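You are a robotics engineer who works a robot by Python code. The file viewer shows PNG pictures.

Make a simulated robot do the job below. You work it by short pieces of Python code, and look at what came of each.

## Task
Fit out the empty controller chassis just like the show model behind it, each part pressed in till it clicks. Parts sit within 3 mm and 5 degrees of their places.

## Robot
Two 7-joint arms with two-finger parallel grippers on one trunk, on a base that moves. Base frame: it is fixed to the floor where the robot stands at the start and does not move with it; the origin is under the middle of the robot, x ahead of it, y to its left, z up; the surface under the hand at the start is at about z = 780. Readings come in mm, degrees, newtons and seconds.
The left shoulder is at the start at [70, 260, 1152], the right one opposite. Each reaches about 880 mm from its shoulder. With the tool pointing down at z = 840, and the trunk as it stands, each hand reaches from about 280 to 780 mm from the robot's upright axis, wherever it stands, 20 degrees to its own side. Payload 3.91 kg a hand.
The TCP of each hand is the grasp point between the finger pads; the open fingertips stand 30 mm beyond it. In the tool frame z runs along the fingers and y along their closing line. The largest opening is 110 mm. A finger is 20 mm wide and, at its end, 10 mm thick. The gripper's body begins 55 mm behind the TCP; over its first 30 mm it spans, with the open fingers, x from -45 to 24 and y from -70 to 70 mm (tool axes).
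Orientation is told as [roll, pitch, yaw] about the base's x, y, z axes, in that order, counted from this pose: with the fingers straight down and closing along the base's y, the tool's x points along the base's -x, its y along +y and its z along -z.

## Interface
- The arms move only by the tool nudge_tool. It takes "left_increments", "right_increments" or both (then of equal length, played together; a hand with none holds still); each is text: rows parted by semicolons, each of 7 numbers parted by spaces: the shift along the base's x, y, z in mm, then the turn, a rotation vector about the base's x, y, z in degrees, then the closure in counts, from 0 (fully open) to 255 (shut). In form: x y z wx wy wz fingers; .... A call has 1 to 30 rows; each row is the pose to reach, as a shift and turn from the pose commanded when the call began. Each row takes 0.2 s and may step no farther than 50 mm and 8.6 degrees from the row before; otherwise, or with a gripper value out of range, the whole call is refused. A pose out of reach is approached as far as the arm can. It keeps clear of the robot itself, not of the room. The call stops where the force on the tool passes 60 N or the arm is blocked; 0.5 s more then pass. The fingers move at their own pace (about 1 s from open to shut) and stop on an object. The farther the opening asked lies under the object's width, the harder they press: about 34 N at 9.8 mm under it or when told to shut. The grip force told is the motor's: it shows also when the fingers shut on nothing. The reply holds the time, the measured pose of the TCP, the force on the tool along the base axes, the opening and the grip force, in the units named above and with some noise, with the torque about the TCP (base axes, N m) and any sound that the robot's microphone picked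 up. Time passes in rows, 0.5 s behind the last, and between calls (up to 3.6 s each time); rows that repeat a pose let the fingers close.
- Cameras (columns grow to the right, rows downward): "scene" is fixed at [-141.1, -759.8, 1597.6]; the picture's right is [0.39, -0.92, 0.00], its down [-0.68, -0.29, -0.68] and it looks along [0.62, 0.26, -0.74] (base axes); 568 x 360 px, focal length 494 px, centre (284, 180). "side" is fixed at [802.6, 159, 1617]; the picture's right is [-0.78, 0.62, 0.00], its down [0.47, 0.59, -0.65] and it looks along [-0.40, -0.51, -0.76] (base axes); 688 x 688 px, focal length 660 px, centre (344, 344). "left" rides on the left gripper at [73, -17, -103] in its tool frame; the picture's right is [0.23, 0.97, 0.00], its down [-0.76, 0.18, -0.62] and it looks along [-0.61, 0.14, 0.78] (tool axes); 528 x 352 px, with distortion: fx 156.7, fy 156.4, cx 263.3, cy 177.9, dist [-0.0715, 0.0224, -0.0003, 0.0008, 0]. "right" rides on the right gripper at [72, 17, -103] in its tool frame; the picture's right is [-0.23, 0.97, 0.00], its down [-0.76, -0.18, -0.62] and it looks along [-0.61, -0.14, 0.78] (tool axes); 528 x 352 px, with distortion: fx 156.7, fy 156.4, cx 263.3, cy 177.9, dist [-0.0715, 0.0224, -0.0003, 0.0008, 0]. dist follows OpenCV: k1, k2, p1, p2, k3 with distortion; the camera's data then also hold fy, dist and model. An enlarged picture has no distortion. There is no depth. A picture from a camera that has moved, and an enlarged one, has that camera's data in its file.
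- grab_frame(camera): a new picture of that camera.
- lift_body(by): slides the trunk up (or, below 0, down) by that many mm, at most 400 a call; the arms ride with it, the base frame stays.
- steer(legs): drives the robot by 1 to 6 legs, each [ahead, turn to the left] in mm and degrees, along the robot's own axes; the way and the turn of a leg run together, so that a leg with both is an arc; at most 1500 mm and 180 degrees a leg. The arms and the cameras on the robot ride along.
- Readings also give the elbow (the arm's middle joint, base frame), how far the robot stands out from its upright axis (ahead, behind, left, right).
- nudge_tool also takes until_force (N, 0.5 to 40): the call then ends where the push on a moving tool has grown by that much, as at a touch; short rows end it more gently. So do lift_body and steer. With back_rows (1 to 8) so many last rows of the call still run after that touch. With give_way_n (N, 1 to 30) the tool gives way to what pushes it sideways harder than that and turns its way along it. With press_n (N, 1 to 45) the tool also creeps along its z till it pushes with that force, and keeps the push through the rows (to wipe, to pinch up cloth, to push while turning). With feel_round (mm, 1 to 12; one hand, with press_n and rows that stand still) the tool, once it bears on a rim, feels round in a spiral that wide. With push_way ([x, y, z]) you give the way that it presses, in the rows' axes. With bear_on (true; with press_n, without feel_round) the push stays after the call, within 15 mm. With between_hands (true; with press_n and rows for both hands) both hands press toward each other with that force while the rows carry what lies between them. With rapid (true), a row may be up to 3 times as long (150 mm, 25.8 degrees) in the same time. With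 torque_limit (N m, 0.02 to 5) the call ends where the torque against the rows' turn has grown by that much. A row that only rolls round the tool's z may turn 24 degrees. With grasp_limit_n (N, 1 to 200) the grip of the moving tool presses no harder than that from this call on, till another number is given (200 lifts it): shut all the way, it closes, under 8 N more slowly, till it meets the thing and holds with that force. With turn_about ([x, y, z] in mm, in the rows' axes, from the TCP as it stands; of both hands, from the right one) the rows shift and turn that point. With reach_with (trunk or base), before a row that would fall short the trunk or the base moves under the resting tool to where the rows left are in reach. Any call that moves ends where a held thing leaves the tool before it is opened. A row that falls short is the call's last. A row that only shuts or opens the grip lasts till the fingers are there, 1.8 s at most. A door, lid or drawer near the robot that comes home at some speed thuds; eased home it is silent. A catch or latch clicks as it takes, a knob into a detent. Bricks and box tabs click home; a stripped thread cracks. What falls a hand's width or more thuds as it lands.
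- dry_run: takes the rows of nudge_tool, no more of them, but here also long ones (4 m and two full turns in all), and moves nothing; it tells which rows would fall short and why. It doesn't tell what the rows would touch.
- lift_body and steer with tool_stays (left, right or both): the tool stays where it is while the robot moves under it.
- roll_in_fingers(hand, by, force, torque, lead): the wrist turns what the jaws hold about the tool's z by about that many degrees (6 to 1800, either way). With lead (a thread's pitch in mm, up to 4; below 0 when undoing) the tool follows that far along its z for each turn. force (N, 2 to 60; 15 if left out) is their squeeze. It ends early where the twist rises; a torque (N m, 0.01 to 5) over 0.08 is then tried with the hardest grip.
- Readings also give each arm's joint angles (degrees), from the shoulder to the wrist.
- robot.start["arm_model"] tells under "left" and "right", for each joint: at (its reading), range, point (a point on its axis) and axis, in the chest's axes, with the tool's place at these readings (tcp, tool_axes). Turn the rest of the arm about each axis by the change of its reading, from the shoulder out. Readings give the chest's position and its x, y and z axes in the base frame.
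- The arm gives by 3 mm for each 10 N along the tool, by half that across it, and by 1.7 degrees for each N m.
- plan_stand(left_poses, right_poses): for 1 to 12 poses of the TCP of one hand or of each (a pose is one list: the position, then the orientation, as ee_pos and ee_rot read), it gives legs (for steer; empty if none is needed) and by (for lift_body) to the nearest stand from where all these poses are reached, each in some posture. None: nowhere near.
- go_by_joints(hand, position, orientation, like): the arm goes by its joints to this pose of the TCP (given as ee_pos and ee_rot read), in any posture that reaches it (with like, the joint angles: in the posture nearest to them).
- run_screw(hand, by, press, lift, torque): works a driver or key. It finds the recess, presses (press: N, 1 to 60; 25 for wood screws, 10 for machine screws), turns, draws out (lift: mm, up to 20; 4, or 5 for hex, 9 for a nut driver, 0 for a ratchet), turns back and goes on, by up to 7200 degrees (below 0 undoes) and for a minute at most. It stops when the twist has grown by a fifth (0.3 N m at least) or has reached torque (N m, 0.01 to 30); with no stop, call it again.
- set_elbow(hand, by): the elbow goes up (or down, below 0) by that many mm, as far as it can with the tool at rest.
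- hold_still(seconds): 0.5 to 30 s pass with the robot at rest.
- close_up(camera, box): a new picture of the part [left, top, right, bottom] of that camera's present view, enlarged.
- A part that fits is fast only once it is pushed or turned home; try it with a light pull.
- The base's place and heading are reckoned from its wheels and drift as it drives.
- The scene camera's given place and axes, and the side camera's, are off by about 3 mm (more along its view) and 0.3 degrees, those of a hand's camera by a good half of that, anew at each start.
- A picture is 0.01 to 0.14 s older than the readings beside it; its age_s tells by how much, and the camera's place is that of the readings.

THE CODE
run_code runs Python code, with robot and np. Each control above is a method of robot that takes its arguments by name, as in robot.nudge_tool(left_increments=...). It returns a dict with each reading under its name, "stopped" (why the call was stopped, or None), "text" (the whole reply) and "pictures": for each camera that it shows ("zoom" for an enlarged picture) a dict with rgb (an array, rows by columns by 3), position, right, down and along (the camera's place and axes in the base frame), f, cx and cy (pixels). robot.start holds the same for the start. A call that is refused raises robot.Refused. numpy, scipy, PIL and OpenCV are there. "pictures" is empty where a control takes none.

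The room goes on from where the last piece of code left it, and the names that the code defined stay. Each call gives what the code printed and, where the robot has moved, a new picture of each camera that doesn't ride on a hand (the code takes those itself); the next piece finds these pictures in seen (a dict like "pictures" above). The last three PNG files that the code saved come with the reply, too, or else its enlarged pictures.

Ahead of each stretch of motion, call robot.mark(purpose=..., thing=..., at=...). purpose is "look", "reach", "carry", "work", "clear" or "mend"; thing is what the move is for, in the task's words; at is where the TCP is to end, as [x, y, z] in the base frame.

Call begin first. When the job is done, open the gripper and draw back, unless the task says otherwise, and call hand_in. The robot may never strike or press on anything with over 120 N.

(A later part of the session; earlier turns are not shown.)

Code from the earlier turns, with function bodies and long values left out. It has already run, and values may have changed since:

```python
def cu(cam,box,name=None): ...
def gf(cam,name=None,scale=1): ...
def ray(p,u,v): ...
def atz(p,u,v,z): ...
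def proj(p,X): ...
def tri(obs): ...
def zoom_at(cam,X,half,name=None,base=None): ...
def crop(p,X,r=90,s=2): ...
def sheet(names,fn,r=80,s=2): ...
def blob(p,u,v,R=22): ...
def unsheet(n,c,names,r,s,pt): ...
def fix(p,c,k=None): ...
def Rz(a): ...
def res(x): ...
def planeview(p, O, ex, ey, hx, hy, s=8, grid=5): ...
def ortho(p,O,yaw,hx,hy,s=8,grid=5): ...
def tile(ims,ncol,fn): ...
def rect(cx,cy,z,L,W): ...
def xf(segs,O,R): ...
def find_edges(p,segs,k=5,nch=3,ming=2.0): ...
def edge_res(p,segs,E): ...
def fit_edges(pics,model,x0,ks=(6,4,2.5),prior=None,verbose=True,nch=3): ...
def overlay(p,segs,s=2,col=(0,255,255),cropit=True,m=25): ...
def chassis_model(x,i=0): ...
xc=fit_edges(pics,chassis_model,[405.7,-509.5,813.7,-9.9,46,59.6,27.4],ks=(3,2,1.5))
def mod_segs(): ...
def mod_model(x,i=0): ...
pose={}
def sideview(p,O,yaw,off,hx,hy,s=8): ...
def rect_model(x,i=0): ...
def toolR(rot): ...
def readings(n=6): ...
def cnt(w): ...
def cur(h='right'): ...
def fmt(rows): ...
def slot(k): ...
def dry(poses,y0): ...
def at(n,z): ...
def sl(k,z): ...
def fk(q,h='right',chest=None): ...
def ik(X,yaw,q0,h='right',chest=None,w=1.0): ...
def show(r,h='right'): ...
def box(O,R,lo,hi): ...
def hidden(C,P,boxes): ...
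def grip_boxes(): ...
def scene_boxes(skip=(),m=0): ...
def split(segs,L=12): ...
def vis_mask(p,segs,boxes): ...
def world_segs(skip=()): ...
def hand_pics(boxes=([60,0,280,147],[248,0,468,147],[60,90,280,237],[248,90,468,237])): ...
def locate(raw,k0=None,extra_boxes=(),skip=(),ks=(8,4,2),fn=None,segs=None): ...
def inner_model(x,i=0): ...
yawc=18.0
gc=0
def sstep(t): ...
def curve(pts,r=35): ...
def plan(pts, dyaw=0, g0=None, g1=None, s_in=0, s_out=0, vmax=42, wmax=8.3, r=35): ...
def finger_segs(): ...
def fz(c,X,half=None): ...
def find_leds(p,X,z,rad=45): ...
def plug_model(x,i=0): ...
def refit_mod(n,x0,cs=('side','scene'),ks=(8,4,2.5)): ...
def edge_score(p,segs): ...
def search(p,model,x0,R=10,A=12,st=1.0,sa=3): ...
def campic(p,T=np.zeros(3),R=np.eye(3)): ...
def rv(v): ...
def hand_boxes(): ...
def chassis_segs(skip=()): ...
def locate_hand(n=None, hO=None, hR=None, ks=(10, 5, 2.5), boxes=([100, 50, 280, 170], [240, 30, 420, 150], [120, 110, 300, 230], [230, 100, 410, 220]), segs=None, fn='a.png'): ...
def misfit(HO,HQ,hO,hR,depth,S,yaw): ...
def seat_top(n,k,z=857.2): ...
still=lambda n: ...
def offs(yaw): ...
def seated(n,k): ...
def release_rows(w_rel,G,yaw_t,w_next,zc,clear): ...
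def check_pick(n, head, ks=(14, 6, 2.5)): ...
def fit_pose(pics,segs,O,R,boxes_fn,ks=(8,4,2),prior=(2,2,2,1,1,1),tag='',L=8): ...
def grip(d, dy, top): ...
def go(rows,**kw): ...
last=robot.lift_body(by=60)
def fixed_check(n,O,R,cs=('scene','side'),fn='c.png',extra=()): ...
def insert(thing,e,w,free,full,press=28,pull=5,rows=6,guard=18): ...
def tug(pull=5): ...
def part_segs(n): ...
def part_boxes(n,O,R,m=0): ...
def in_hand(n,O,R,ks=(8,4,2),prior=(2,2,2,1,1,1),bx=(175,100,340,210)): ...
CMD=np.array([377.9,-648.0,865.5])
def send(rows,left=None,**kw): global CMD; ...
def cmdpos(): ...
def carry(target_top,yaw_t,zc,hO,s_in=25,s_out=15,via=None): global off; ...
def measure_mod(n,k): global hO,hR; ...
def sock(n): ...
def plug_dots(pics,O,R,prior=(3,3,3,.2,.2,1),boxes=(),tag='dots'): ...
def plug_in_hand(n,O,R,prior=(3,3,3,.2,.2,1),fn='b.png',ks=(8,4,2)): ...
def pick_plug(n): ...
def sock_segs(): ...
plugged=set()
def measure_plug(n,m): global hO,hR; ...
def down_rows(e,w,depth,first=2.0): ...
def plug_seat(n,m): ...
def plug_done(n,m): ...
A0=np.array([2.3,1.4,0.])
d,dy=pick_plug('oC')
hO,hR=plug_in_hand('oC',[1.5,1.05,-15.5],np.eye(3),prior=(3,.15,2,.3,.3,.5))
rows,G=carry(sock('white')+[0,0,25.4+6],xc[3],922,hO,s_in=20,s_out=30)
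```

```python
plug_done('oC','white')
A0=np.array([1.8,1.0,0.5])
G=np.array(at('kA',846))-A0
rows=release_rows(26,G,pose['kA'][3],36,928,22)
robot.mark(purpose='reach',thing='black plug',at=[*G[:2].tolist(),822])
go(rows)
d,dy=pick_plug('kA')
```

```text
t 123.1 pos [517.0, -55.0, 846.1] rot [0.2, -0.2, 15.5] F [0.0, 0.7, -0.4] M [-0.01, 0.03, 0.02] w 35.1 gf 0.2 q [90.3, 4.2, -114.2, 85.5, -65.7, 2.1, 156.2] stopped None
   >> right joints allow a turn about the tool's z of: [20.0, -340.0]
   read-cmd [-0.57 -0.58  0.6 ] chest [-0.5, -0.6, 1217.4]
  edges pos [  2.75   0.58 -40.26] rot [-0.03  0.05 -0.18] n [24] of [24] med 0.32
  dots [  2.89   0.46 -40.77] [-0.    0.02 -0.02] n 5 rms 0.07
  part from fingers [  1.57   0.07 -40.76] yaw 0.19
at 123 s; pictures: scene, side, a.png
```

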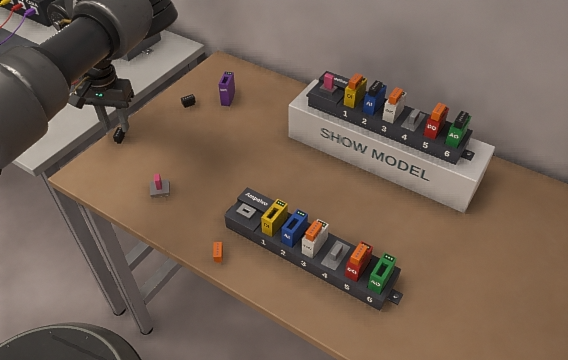

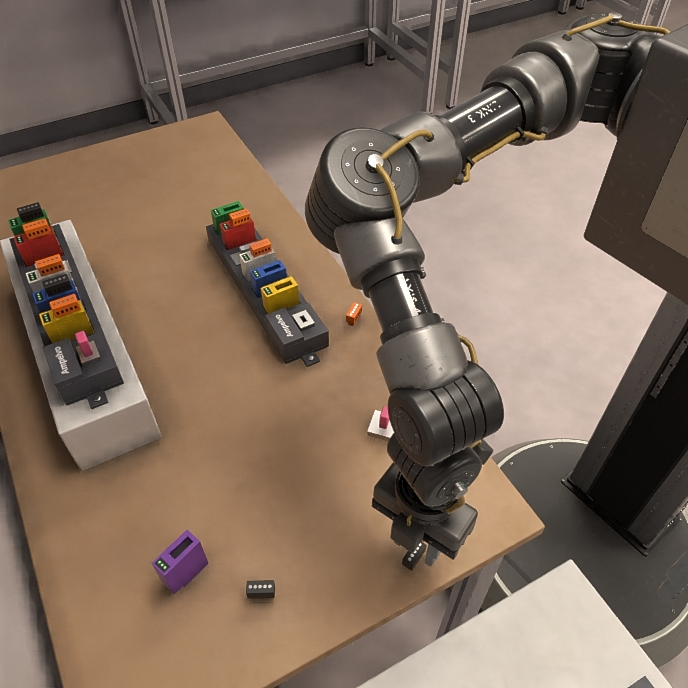

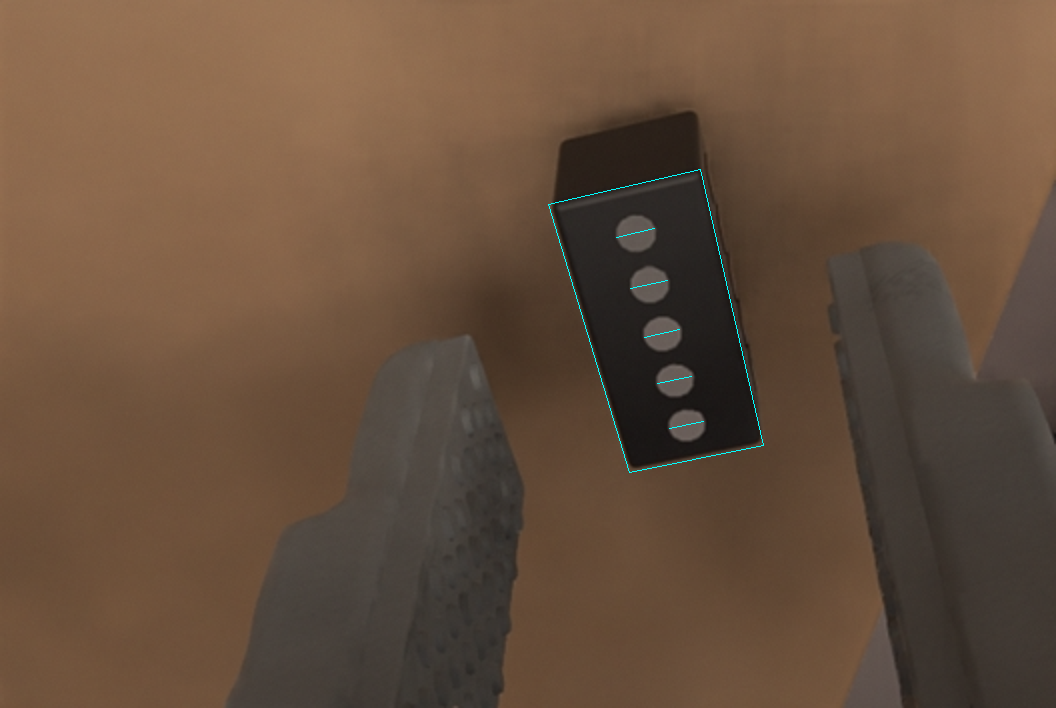

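```python
grip(d*[.8,.8,1]+[0,0,.3],dy*.6,-15.5)
assert 14<last['right_width']<17
hO,hR=plug_in_hand('kA',[1.5,1.05,-15.5],np.eye(3),prior=(3,.15,2,.3,.3,.5))
rows,G=carry(sock('green')+[0,0,25.4+6],xc[3],932,hO,s_in=20,s_out=60)
robot.mark(purpose='carry',thing='black plug',at=G.tolist())
go(rows)
e,w,e2,w2=measure_plug('kA','green')
```

```text
t 124.7 pos [519.3, -54.2, 821.7] rot [0.4, 0.0, 15.4] F [0.3, -0.7, 0.7] M [0.01, -0.01, 0.02] w 14.6 gf 34.3 q [87.5, 3.5, -115.3, 82.4, -64.2, 0.9, 154.1] stopped None
   >> right joints allow a turn about the tool's z of: [20.0, -340.0]
   read-cmd [0.47 0.17 1.16] chest [-0.5, -0.7, 1217.4]
  edges pos [  1.68   0.95 -15.35] rot [ 0.02  0.05 -0.28] n [13] of [13] med 0.21
  dots [  1.64   0.93 -15.45] [ 0.    0.06 -0.28] n 5 rms 0.03
t 129.5 pos [355.5, -735.6, 902.9] rot [0.0, 0.0, -9.9] F [0.1, -0.3, -0.9] M [-0.04, 0.01, -0.05] w 14.6 gf 34.3 q [104.5, 82.1, -120.5, 67.3, -75.7, 8.0, 85.5] stopped None
   >> right joints allow a turn about the tool's z of: [80.0, -260.0]
   read-cmd [-1.33  0.08  0.45] chest [-0.7, -1.1, 1217.0]
  edges pos [  1.36   1.04 -15.17] rot [ 0.03  0.06 -0.29] n [13] of [13] med 0.36
  dots [  1.65   0.94 -15.41] [0.   0.22 0.  ] n 5 rms 0.05
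  hand: seen-reported [-0.18  0.74  0.3 ] rot [-0.14 -0.12  0.16] +- [0.07 0.07 0.1  0.06 0.06 0.04] n [9, 43, 6, 35] med 0.17
  foot minus hole [-1.7   0.42  6.29] turn [-0.09  0.16 -0.05]
  fixed cams pos [ 357.28 -734.62  888.21] rot [ 0.18  0.89 -0.09] n [8, 8] of [8, 8] med 0.34
  foot minus hole [-1.95  0.14  6.71] turn [ 0.09  1.05 -0.14]
at 130 s; pictures: scene, side, b.png, a.png, c.png
```

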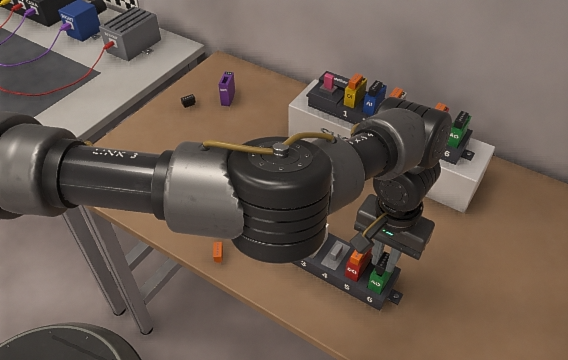

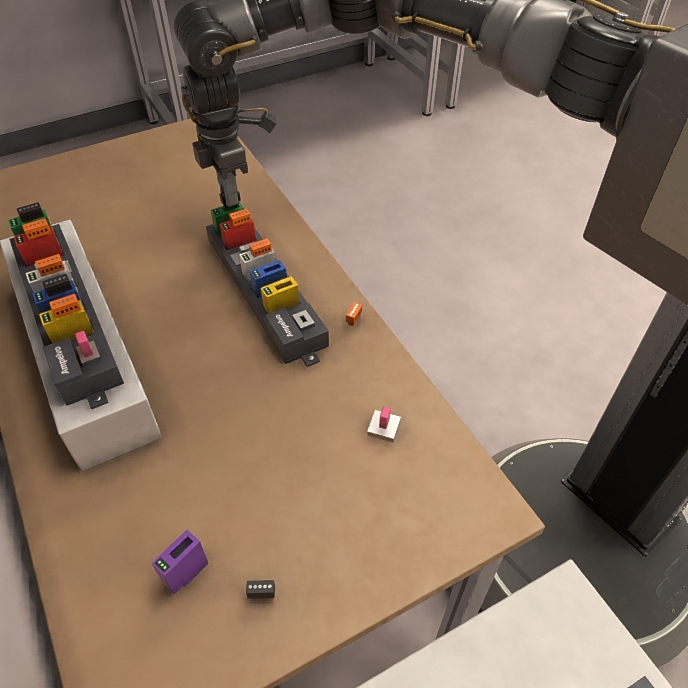

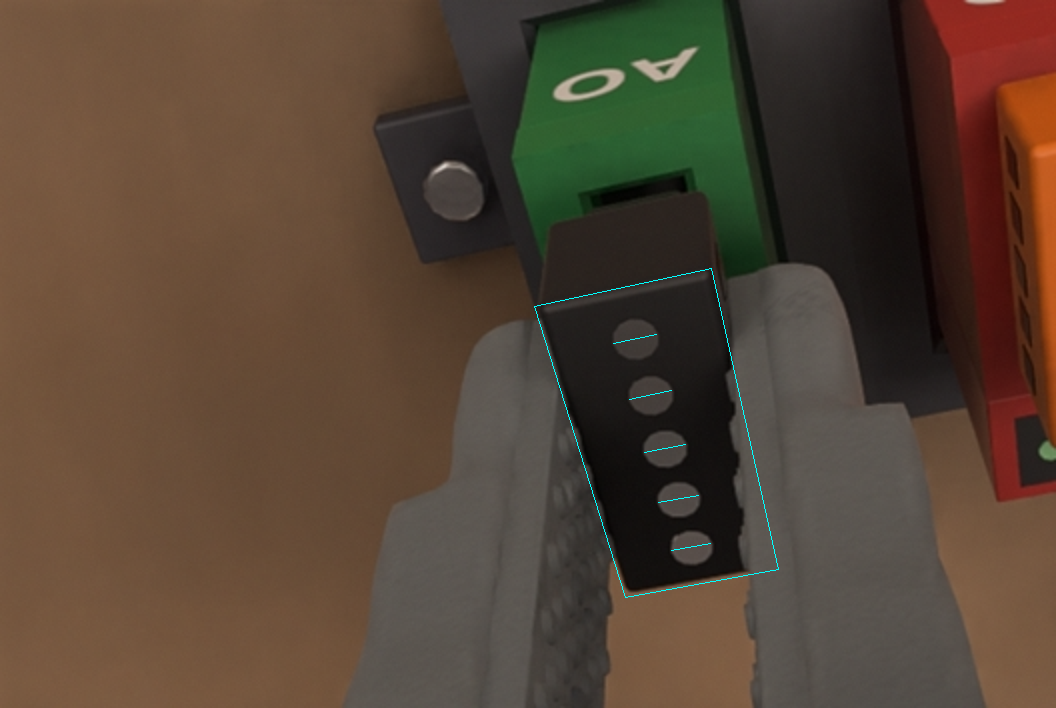

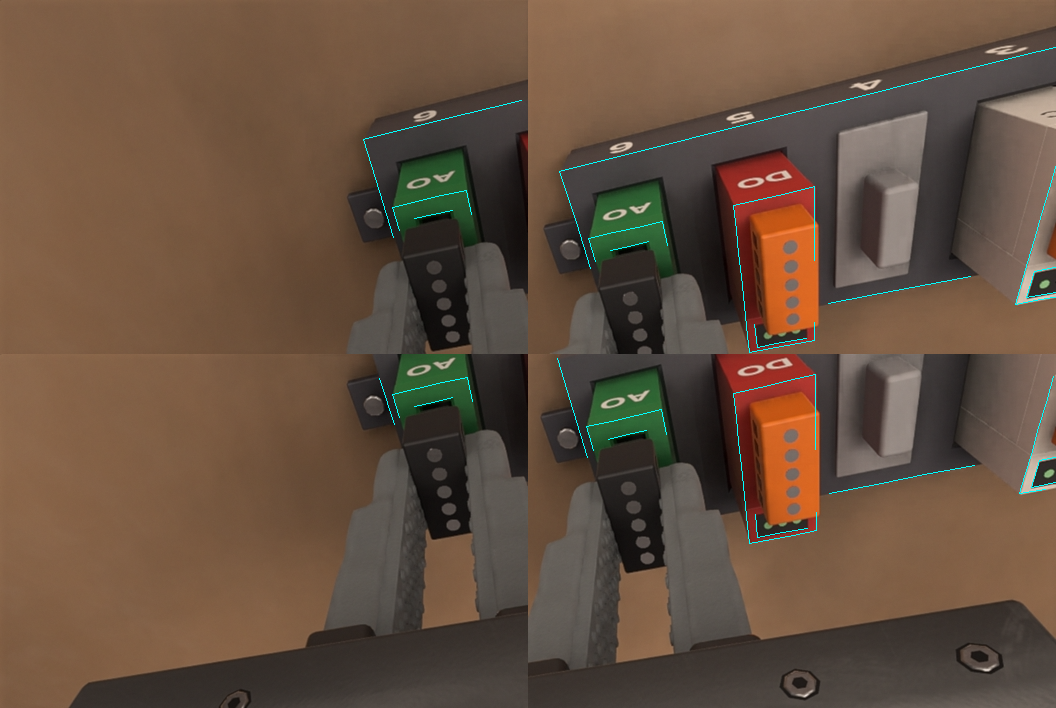

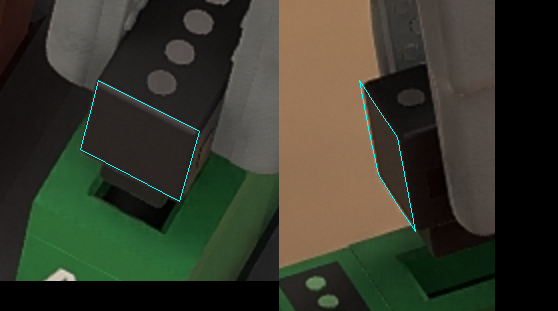

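```python
insert('black plug',np.array([-1.5,.3,6.4]),[0,0,0],3,7.4,press=20,pull=7,guard=14)
O2=plug_seat('kA','green')
```

```text
t 130.8 pos [358.8, -734.0, 894.1] rot [-0.2, -0.2, -10.0] F [-0.4, -1.9, 4.7] M [-0.1, 0.0, -0.06] w 14.6 gf 33.8 q [102.7, 81.5, -120.7, 66.9, -73.8, 8.6, 86.1] stopped None
   >> right joints allow a turn about the tool's z of: [80.0, -260.0]
   read-cmd [0.47 1.98 1.05] chest [-1.0, -0.5, 1217.1]
in by 2.4
t 132.1 pos [357.6, -734.1, 888.4] rot [-0.5, -0.2, -10.0] F [-0.9, -4.5, 19.9] M [-0.2, 0.05, 0.01] w 14.6 gf 34.2 q [101.1, 81.1, -120.9, 66.5, -72.1, 9.1, 86.4] stopped None
   >> right joints allow a turn about the tool's z of: [80.0, -260.0] | heard: snap
   read-cmd [-0.73  1.88  8.36] chest [-1.7, 1.8, 1218.0]
in by 8.1 of 7.4
t 133.2 pos [358.3, -733.4, 893.8] rot [-0.1, 0.0, -9.9] F [-0.4, -1.5, -0.2] M [-0.04, -0.02, 0.02] w 14.6 gf 34.3 q [102.0, 81.6, -120.1, 67.0, -73.6, 8.5, 86.0] stopped None
   >> right joints allow a turn about the tool's z of: [80.0, -260.0] | heard: pop
   read-cmd [-0.03  2.58  2.78] chest [0.2, 0.1, 1216.8]
pull -0.2 rose 5.4
  fixed cams pos [ 358.66 -734.57  877.42] rot [ 0.13  0.53 -0.31] n [8, 8] of [8, 8] med 0.29
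  top over module 21.31
at 133 s; pictures: scene, side, c.png
```

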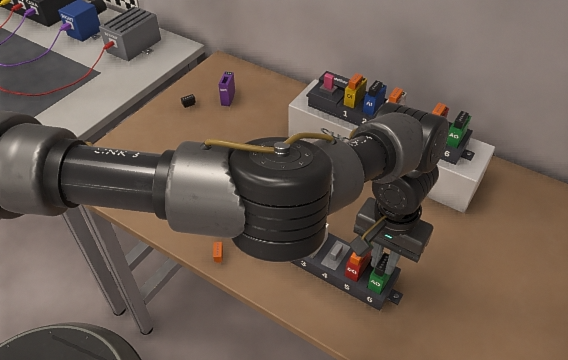

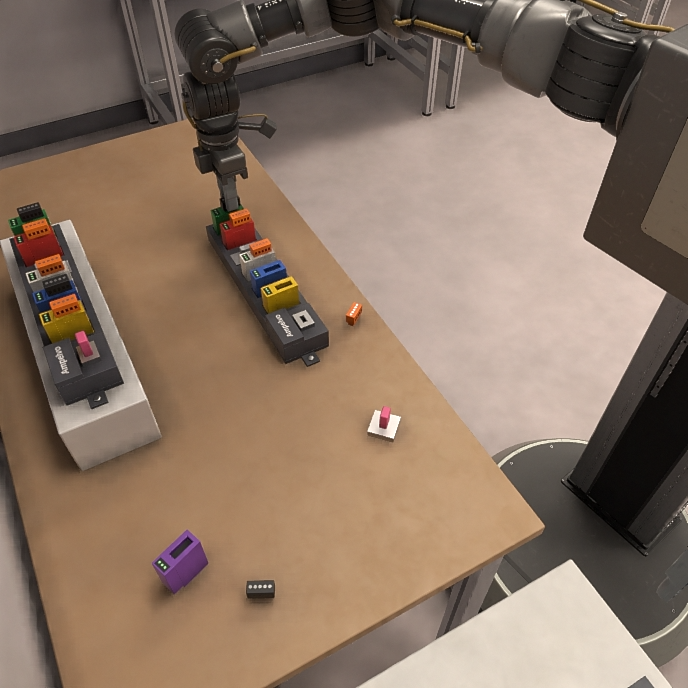

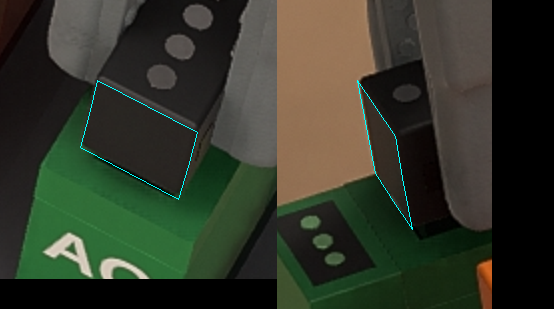

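```python
robot.mark(purpose='mend',thing='black plug',at=[358.3,-734,888.4])
send(np.array([[0,0,z,0,0,0,gc] for z in (4,8,10)]))
e,w,e2,w2=measure_plug('kA','green')
```

```text
t 134.1 pos [356.6, -734.6, 902.1] rot [0.0, 0.1, -9.9] F [0.5, -0.7, -0.1] M [0.02, -0.01, 0.02] w 14.6 gf 33.6 q [103.3, 81.8, -119.3, 66.8, -75.7, 8.1, 85.4] stopped None
   >> right joints allow a turn about the tool's z of: [90.0, -260.0]
   read-cmd [-1.73  1.38  1.08] chest [0.5, -0.3, 1216.8]
  edges pos [  1.41   0.94 -15.2 ] rot [-0.    0.06  0.16] n [13] of [13] med 0.28
  dots [  1.53   0.96 -15.24] [0.   0.12 0.02] n 5 rms 0.05
  hand: seen-reported [0.38 0.08 0.27] rot [-0.14 -0.43  0.08] +- [0.08 0.08 0.11 0.06 0.07 0.04] n [11, 46, 7, 35] med 0.19
  foot minus hole [-0.05  0.82  5.64] turn [-0.05  0.07 -0.11]
  fixed cams pos [ 359.2  -734.32  887.46] rot [ 0.17  0.88 -0.18] n [8, 8] of [8, 8] med 0.3
  foot minus hole [0.01 0.45 5.96] turn [ 0.12  0.95 -0.28]
at 134 s; pictures: scene, side, b.png, a.png, c.png
```

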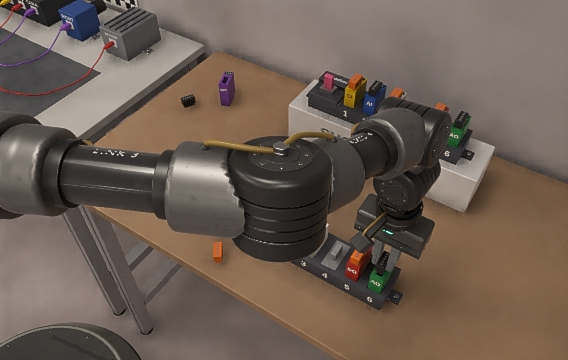

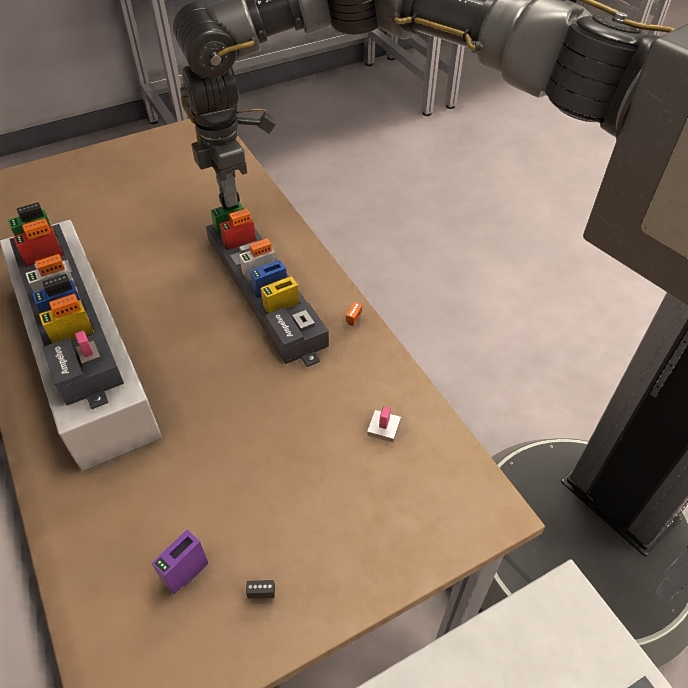

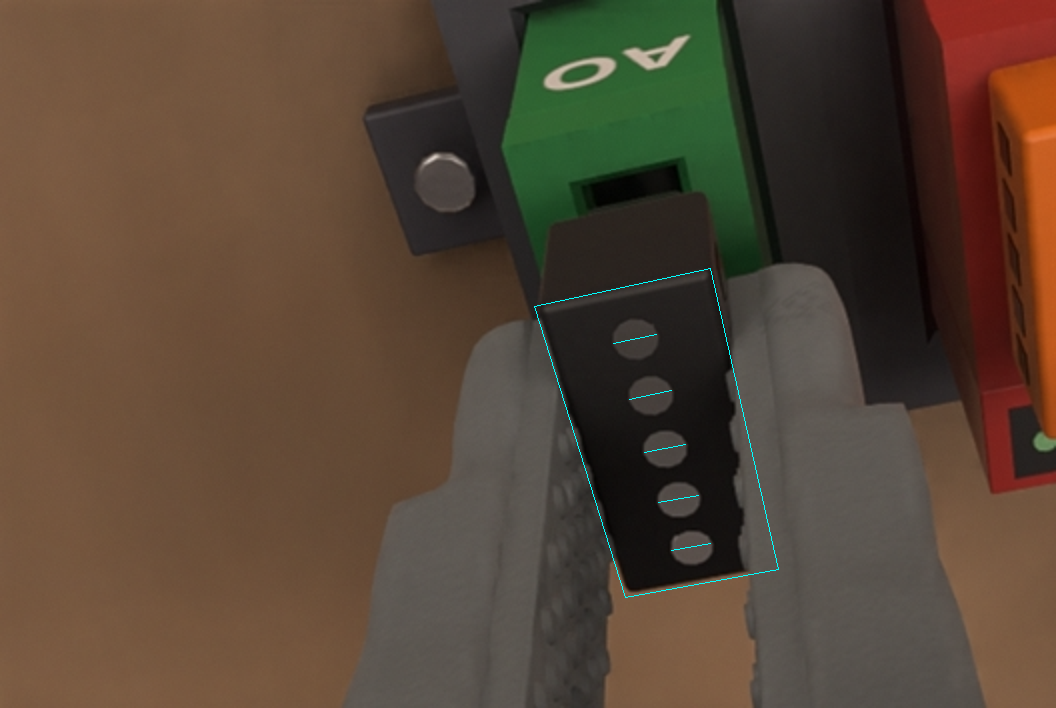

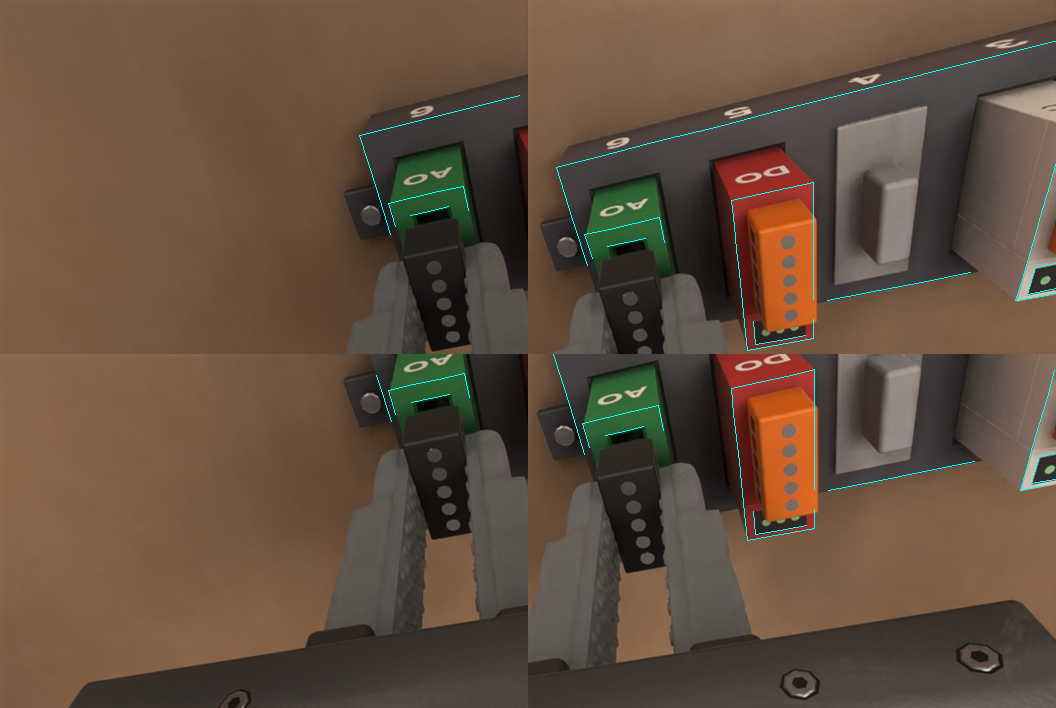

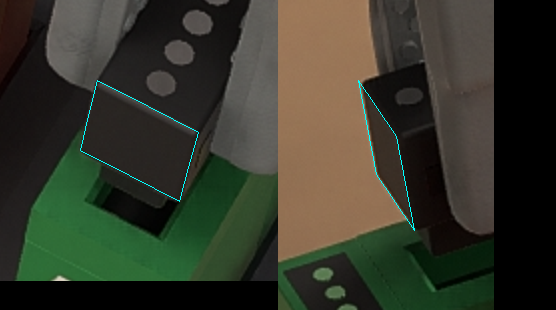

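```python
def tug(pull=5):
    F=last['right_ft_force'][2]; up=(F+pull)/2.5; z1=cur()[0][2]
    r=send(np.array([[0,0,up*f,0,0,0,gc] for f in (.45,.8,1)]))
    F2=last['right_ft_force'][2]
    if 'pop' not in r['text'] and F2>-pull+1.2 and cur()[0][2]-z1<2:
        r=send(np.array([[0,0,min(2.2,(F2+pull)/2.3),0,0,0,gc]]))
    print('pull',last['right_ft_force'][2],'rose',round(cur()[0][2]-z1,1))
_mark=robot.mark
z0=cur()[0][2]
robot.mark(purpose='mend',thing='black plug',at=[357,-735,888.4])
send(down_rows([0,.7,5.8],[0,0,0],8.8),until_force=14)
send(still(6),press_n=24); print('in by',z0-cur()[0][2]-5.8)
tug(5)
O2=plug_seat('kA','green')
```

```text
t 135.4 pos [357.5, -734.5, 893.6] rot [0.0, 0.1, -9.9] F [-0.1, -0.9, -0.5] M [-0.03, 0.0, 0.02] w 14.6 gf 34.4 q [101.7, 81.5, -119.6, 66.7, -73.9, 8.6, 85.9] stopped None
   >> right joints allow a turn about the tool's z of: [90.0, -260.0]
   read-cmd [-0.83  2.18  1.38] chest [0.4, -0.3, 1216.8]
t 136.8 pos [357.8, -735.1, 890.0] rot [-0.5, -0.3, -10.0] F [-1.3, -5.1, 24.4] M [-0.17, 0.12, 0.02] w 14.6 gf 34.1 q [100.0, 81.1, -119.7, 66.3, -72.2, 8.9, 86.2] stopped None
   >> right joints allow a turn about the tool's z of: [80.0, -260.0] | heard: snap
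   read-cmd [-0.53  1.58 10.25] chest [-0.9, 2.9, 1218.0]
in by 6.300000000000023
t 137.7 pos [358.8, -736.3, 889.0] rot [0.2, 0.0, -10.0] F [-0.3, 1.0, -7.0] M [0.05, 0.0, 0.02] w 14.6 gf 33.9 q [100.5, 81.5, -119.1, 66.4, -73.4, 8.9, 85.7] stopped None
   >> right joints allow a turn about the tool's z of: [90.0, -260.0]
   read-cmd [ 0.47  0.38 -2.51] chest [0.2, -1.7, 1216.7]
pull -7.0 rose -1.0
  fixed cams pos [ 359.18 -735.21  874.43] rot [ 0.12  0.7  -0.14] n [8, 8] of [8, 8] med 0.22
  top over module 18.33
at 138 s; pictures: scene, side, c.png
```

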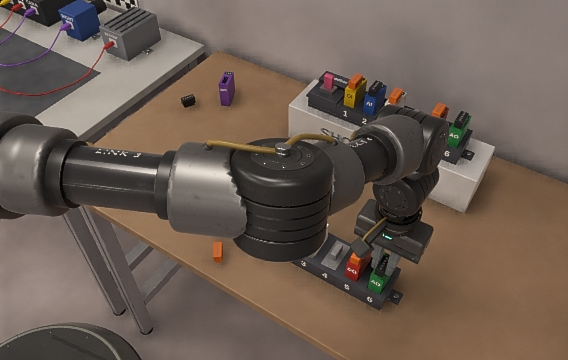

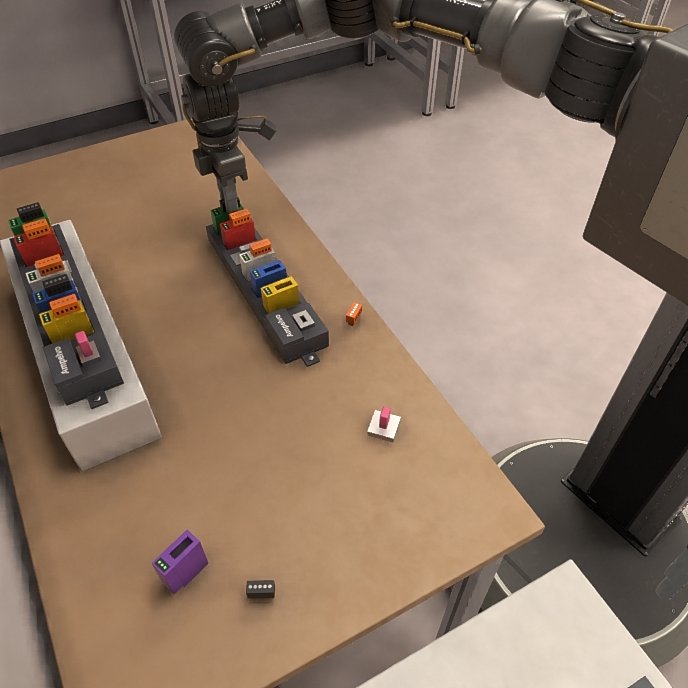

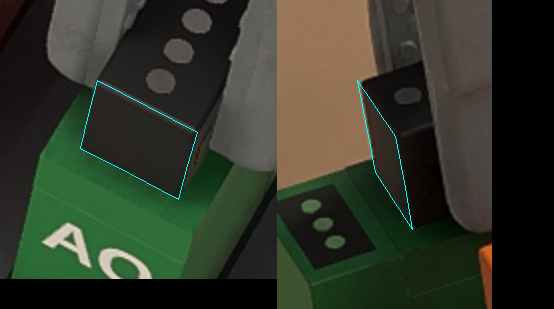

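```python
plug_done('kA','green')
G=CMD+(sock('red')-sock('green'))+[0,0,-2.0]
rows=release_rows(27,G,yawc,27,922,22)
T=CMD.copy(); rows=np.vstack([[0,0,0,0,0,0,cnt(27)],plan([[0,0,922-T[2]],[*(G-T)[:2],922-T[2]],G-T],0,g0=cnt(27),r=12)])
print(rows)
```

```text
[[  0.     0.     0.     0.     0.     0.   192.  ]
 [  0.     0.    11.36   0.     0.     0.   192.  ]
 [  1.46   8.49  30.2    0.     0.     0.   192.  ]
 [  6.83  39.65  29.36   0.     0.     0.   192.  ]
 [  7.82  45.36   8.99   0.     0.     0.   192.  ]
 [  7.82  45.36  -1.8    0.     0.     0.   192.  ]]
at 138 s; pictures: none, as the robot has not moved
```

```python
rows=np.vstack([[0,0,0,0,0,0,cnt(28)],plan([[0,0,920-T[2]],[*(G-T)[:2],920-T[2]],G-T],0,g0=cnt(28),r=12,vmax=16)])
rows=np.vstack([rows,np.r_[rows[-1,:6],255]])
robot.mark(purpose='reach',thing='orange plug',at=G.tolist())
go(rows)
assert 14<last['right_width']<17
robot.mark(purpose='work',thing='orange plug',at=G.tolist())
F=last['right_ft_force'][2]; z1=cur()[0][2]
r=send(np.array([[0,0,(F+5.5)/2.6,0,0,0,gc]]))
F2=last['right_ft_force'][2]
if 'pop' not in r['text'] and F2>-4 and cur()[0][2]-z1<1.8: send(np.array([[0,0,min(2,(F2+5.5)/2.6),0,0,0,gc]]))
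O2=plug_seat('oB','red')
```

```text
t 141.1 pos [365.4, -690.6, 889.6] rot [0.0, -0.1, -10.0] F [-0.3, -0.3, 0.6] M [0.01, 0.0, 0.01] w 14.6 gf 34.3 q [99.7, 83.0, -115.7, 78.4, -74.4, 4.4, 95.7] stopped None
   >> right joints allow a turn about the tool's z of: [70.0, -270.0] | heard: pop
   read-cmd [-0.75  0.72 -0.11] chest [0.7, 0.9, 1217.2]
t 141.6 pos [365.4, -690.9, 889.7] rot [0.2, 0.0, -10.0] F [-0.3, 1.5, -6.6] M [0.07, -0.04, 0.0] w 14.6 gf 33.9 q [99.7, 83.0, -115.6, 78.4, -74.6, 4.5, 95.6] stopped None
   >> right joints allow a turn about the tool's z of: [70.0, -270.0]
   read-cmd [-0.75  0.42 -2.36] chest [0.8, -1.3, 1216.5]
  fixed cams pos [ 366.8  -689.5   874.52] rot [ 0.04  0.52 -0.2 ] n [8, 8] of [8, 8] med 0.22
  top over module 18.22
at 142 s; pictures: scene, side, c.png
```

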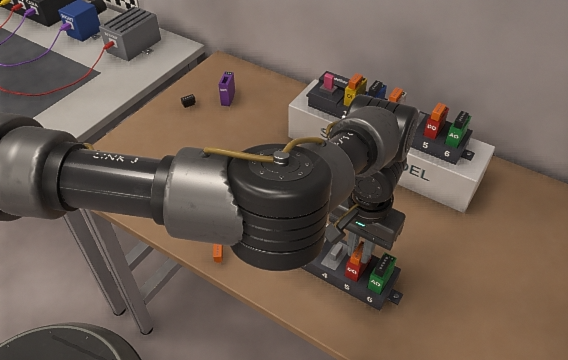

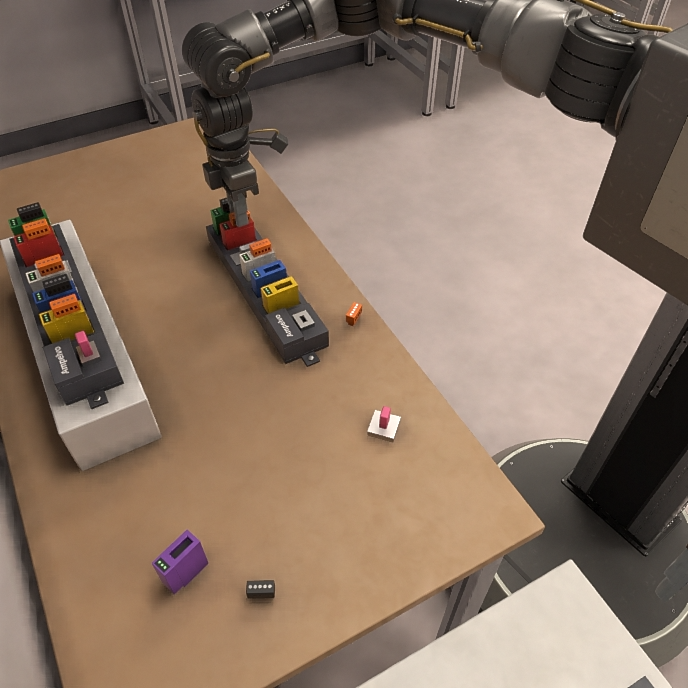

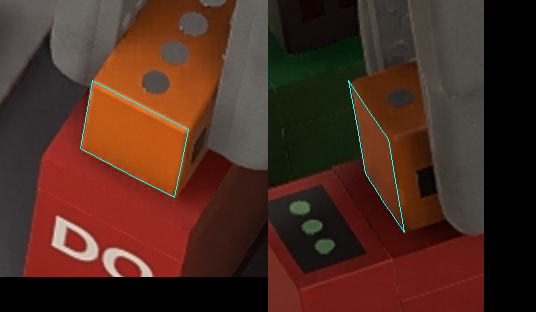

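```python
ims=[]
for c in ('scene','side'):
    p=fz(c,pose['kA'][:3]-[0,0,10]); ims.append(overlay(p,plug_model(pose['kA'])+mod_model(pose['green']),s=3,m=45))
tile(ims,2,'a.png')
p=fz('scene',pose['kA'][:3])
O,R=plug_dots([p],pose['kA'][:3],Rz(xc[3]),prior=(.2,.2,3,.5,.5,.5))
cu('right',[150,100,280,187],'b.png')
```

```text
dots [ 358.77 -734.5   875.84] [0.03 0.21 0.09] n 5 rms 0.05
at 142 s; pictures: a.png, b.png
```

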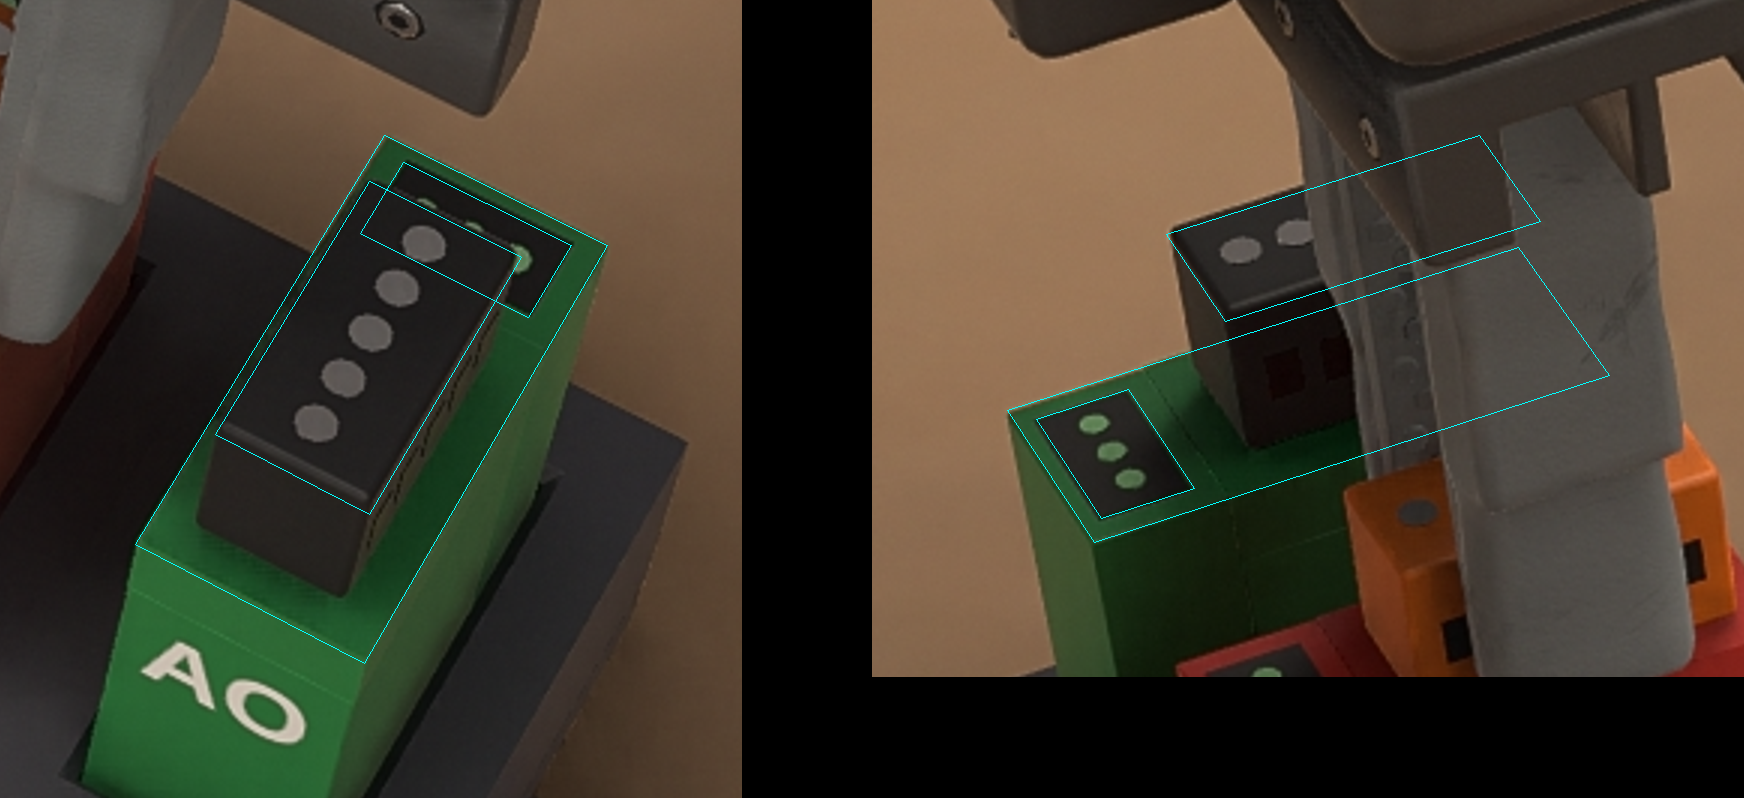

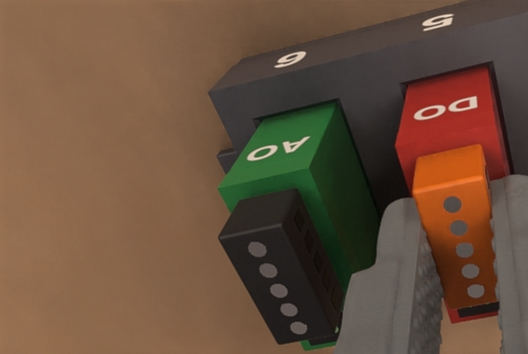

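```python
G=CMD+(sock('green')-sock('red'))+[0,0,-2.35+1.0]
T=CMD.copy()+[0,0,-2.4]
hop=plan([[0,0,920-T[2]],[*(G-T)[:2],920-T[2]],G-T],0,g0=cnt(28),r=12,vmax=16); hop[:,2]-=2.4
rows=np.vstack([[0,0,-2.4,0,0,0,255],[0,0,-2.4,0,0,0,cnt(28)],hop,np.r_[hop[-1,:6],255]])
robot.mark(purpose='mend',thing='black plug',at=G.tolist())
go(rows)
assert 14<last['right_width']<17
send(np.array([[0,0,z,0,0,0,gc] for z in (4,8,10)]))
e,w,e2,w2=measure_plug('kA','green')
O,R=plug_dots([fz(c,pose['oB'][:3]) for c in ('scene','side')],pose['oB'][:3],Rz(xc[3]),prior=(1,1,3,.5,.5,.5),boxes=grip_boxes(),tag='orange on red')
```

```text
t 144.5 pos [358.2, -735.6, 888.7] rot [0.1, 0.1, -10.0] F [0.8, 1.1, 0.4] M [0.06, 0.01, 0.0] w 14.7 gf 34.1 q [96.6, 81.4, -114.3, 65.6, -74.2, 8.3, 85.0] stopped None
   >> right joints allow a turn about the tool's z of: [90.0, -260.0] | heard: pop
   read-cmd [-0.13  1.08 -1.81] chest [0.3, -1.2, 1216.8]
t 145.4 pos [358.6, -736.2, 899.0] rot [0.1, 0.1, -10.0] F [-0.3, 0.7, -0.1] M [0.02, 0.01, 0.0] w 14.6 gf 33.9 q [98.0, 81.6, -113.5, 65.5, -76.4, 7.5, 84.4] stopped None
   >> right joints allow a turn about the tool's z of: [90.0, -260.0]
   read-cmd [ 0.27  0.48 -1.51] chest [0.4, -1.2, 1216.8]
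  edges pos [  1.62   1.   -14.71] rot [ 0.01  0.01 -0.13] n [13] of [13] med 0.33
  dots [  1.34   0.99 -14.  ] [0.   0.08 0.2 ] n 5 rms 0.02
  hand: seen-reported [ 5.29 -0.87  0.08] rot [0.6  2.81 0.19] +- [0.08 0.08 0.16 0.08 0.11 0.06] n [9, 35, 7, 26] med 0.25
  foot minus hole [ 4.41 -1.09  3.59] turn [0.81 3.37 0.1 ]
  fixed cams pos [ 363.99 -736.24  885.47] rot [-0.12 -0.06 -0.  ] n [0, 6] of [0, 11] med 0.08
  foot minus hole [ 3.76 -1.22  4.02] turn [0.68 3.31 0.09]
  orange on red [ 366.48 -688.96  875.66] [-0.01 -0.07  0.17] n 7 rms 0.1
at 145 s; pictures: scene, side, b.png, a.png, c.png
```

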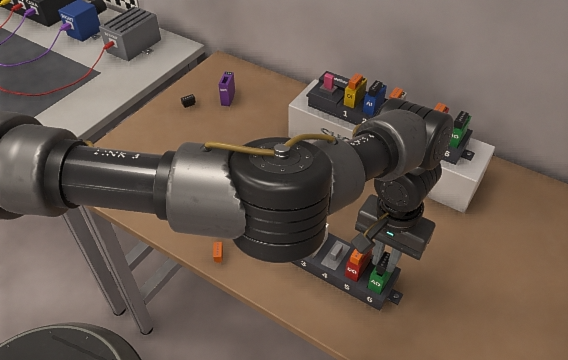

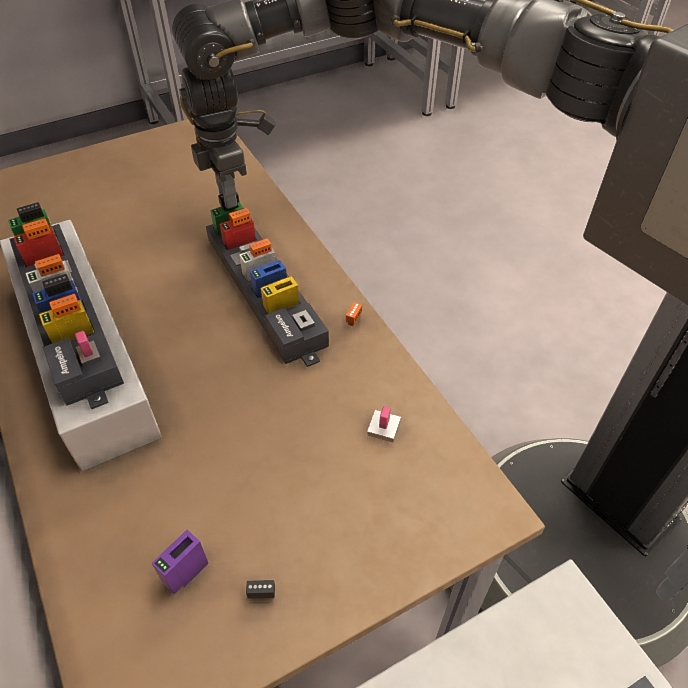

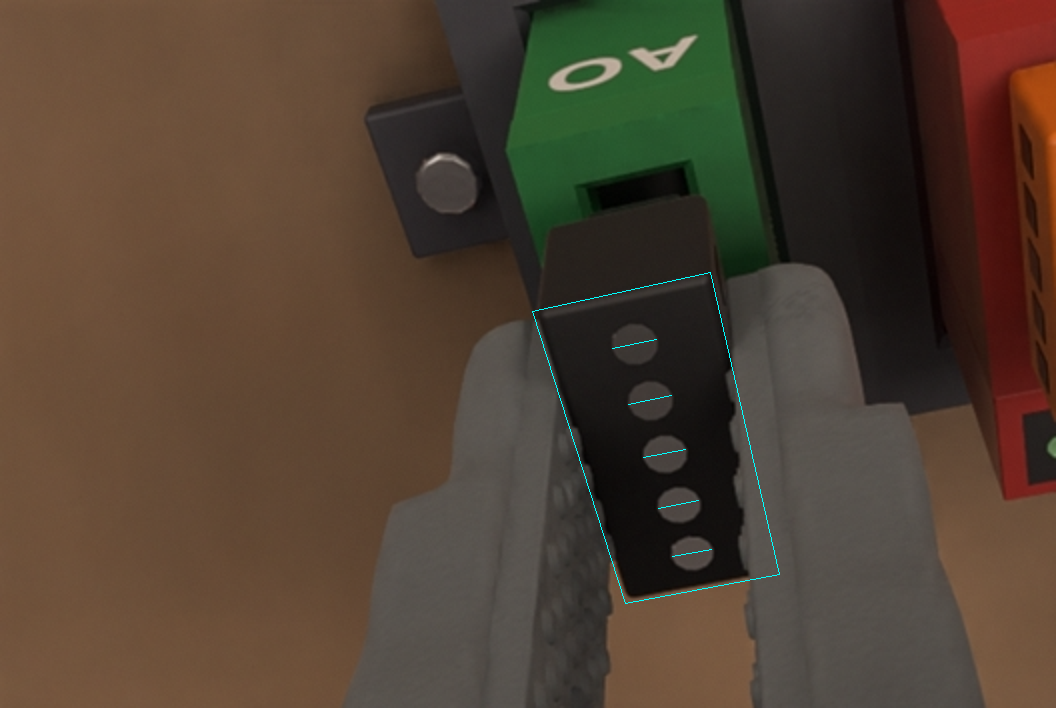

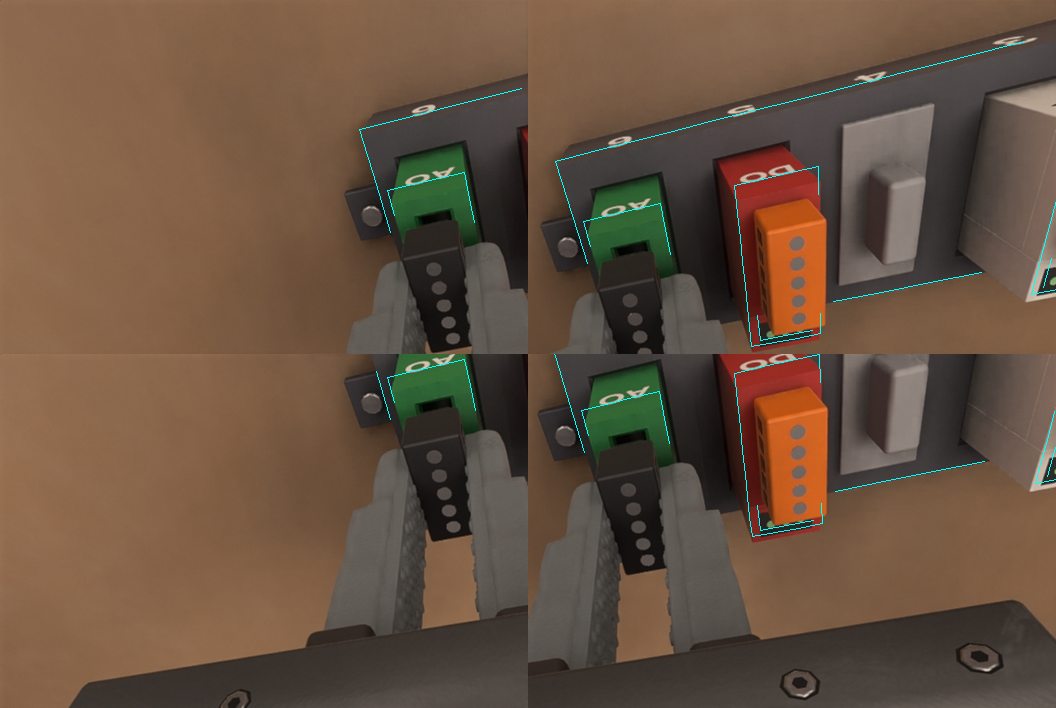

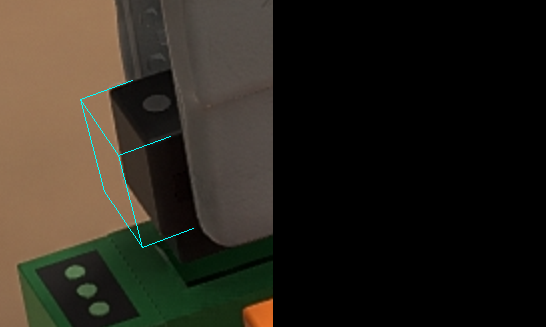

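```python
O2,R2=fixed_check('kA',sock('green')+[0,0,29.4],Rz(xc[3]))
e2,w2=misfit(O2,R2,np.zeros(3),np.eye(3),25.4,sock('green'),xc[3])
pp=[fz(c,pose['oC'][:3]) for c in ('side',)]
O,R=plug_dots(pp,pose['oC'][:3],Rz(xc[3]),prior=(.2,.2,3,.5,.5,.5),tag='orange on white')
q=fz('side',pose['oB'][:3])
tile([overlay(pp[0],plug_model(pose['oC'])+mod_model(pose['white']),s=3,m=20),overlay(q,plug_model(pose['oB'])+mod_model(pose['red']),s=3,m=20)],2,'a.png')
```

```text
fixed cams pos [ 359.93 -735.46  885.58] rot [ 0.15  0.95 -0.06] n [8, 8] of [8, 8] med 0.36
  foot minus hole [ 0.74 -0.68  4.09] turn [ 0.15  0.95 -0.06]
  orange on white [ 382.98 -598.75  874.34] [0.06 0.34 0.21] n 5 rms 0.07
at 145 s; pictures: c.png, a.png
```

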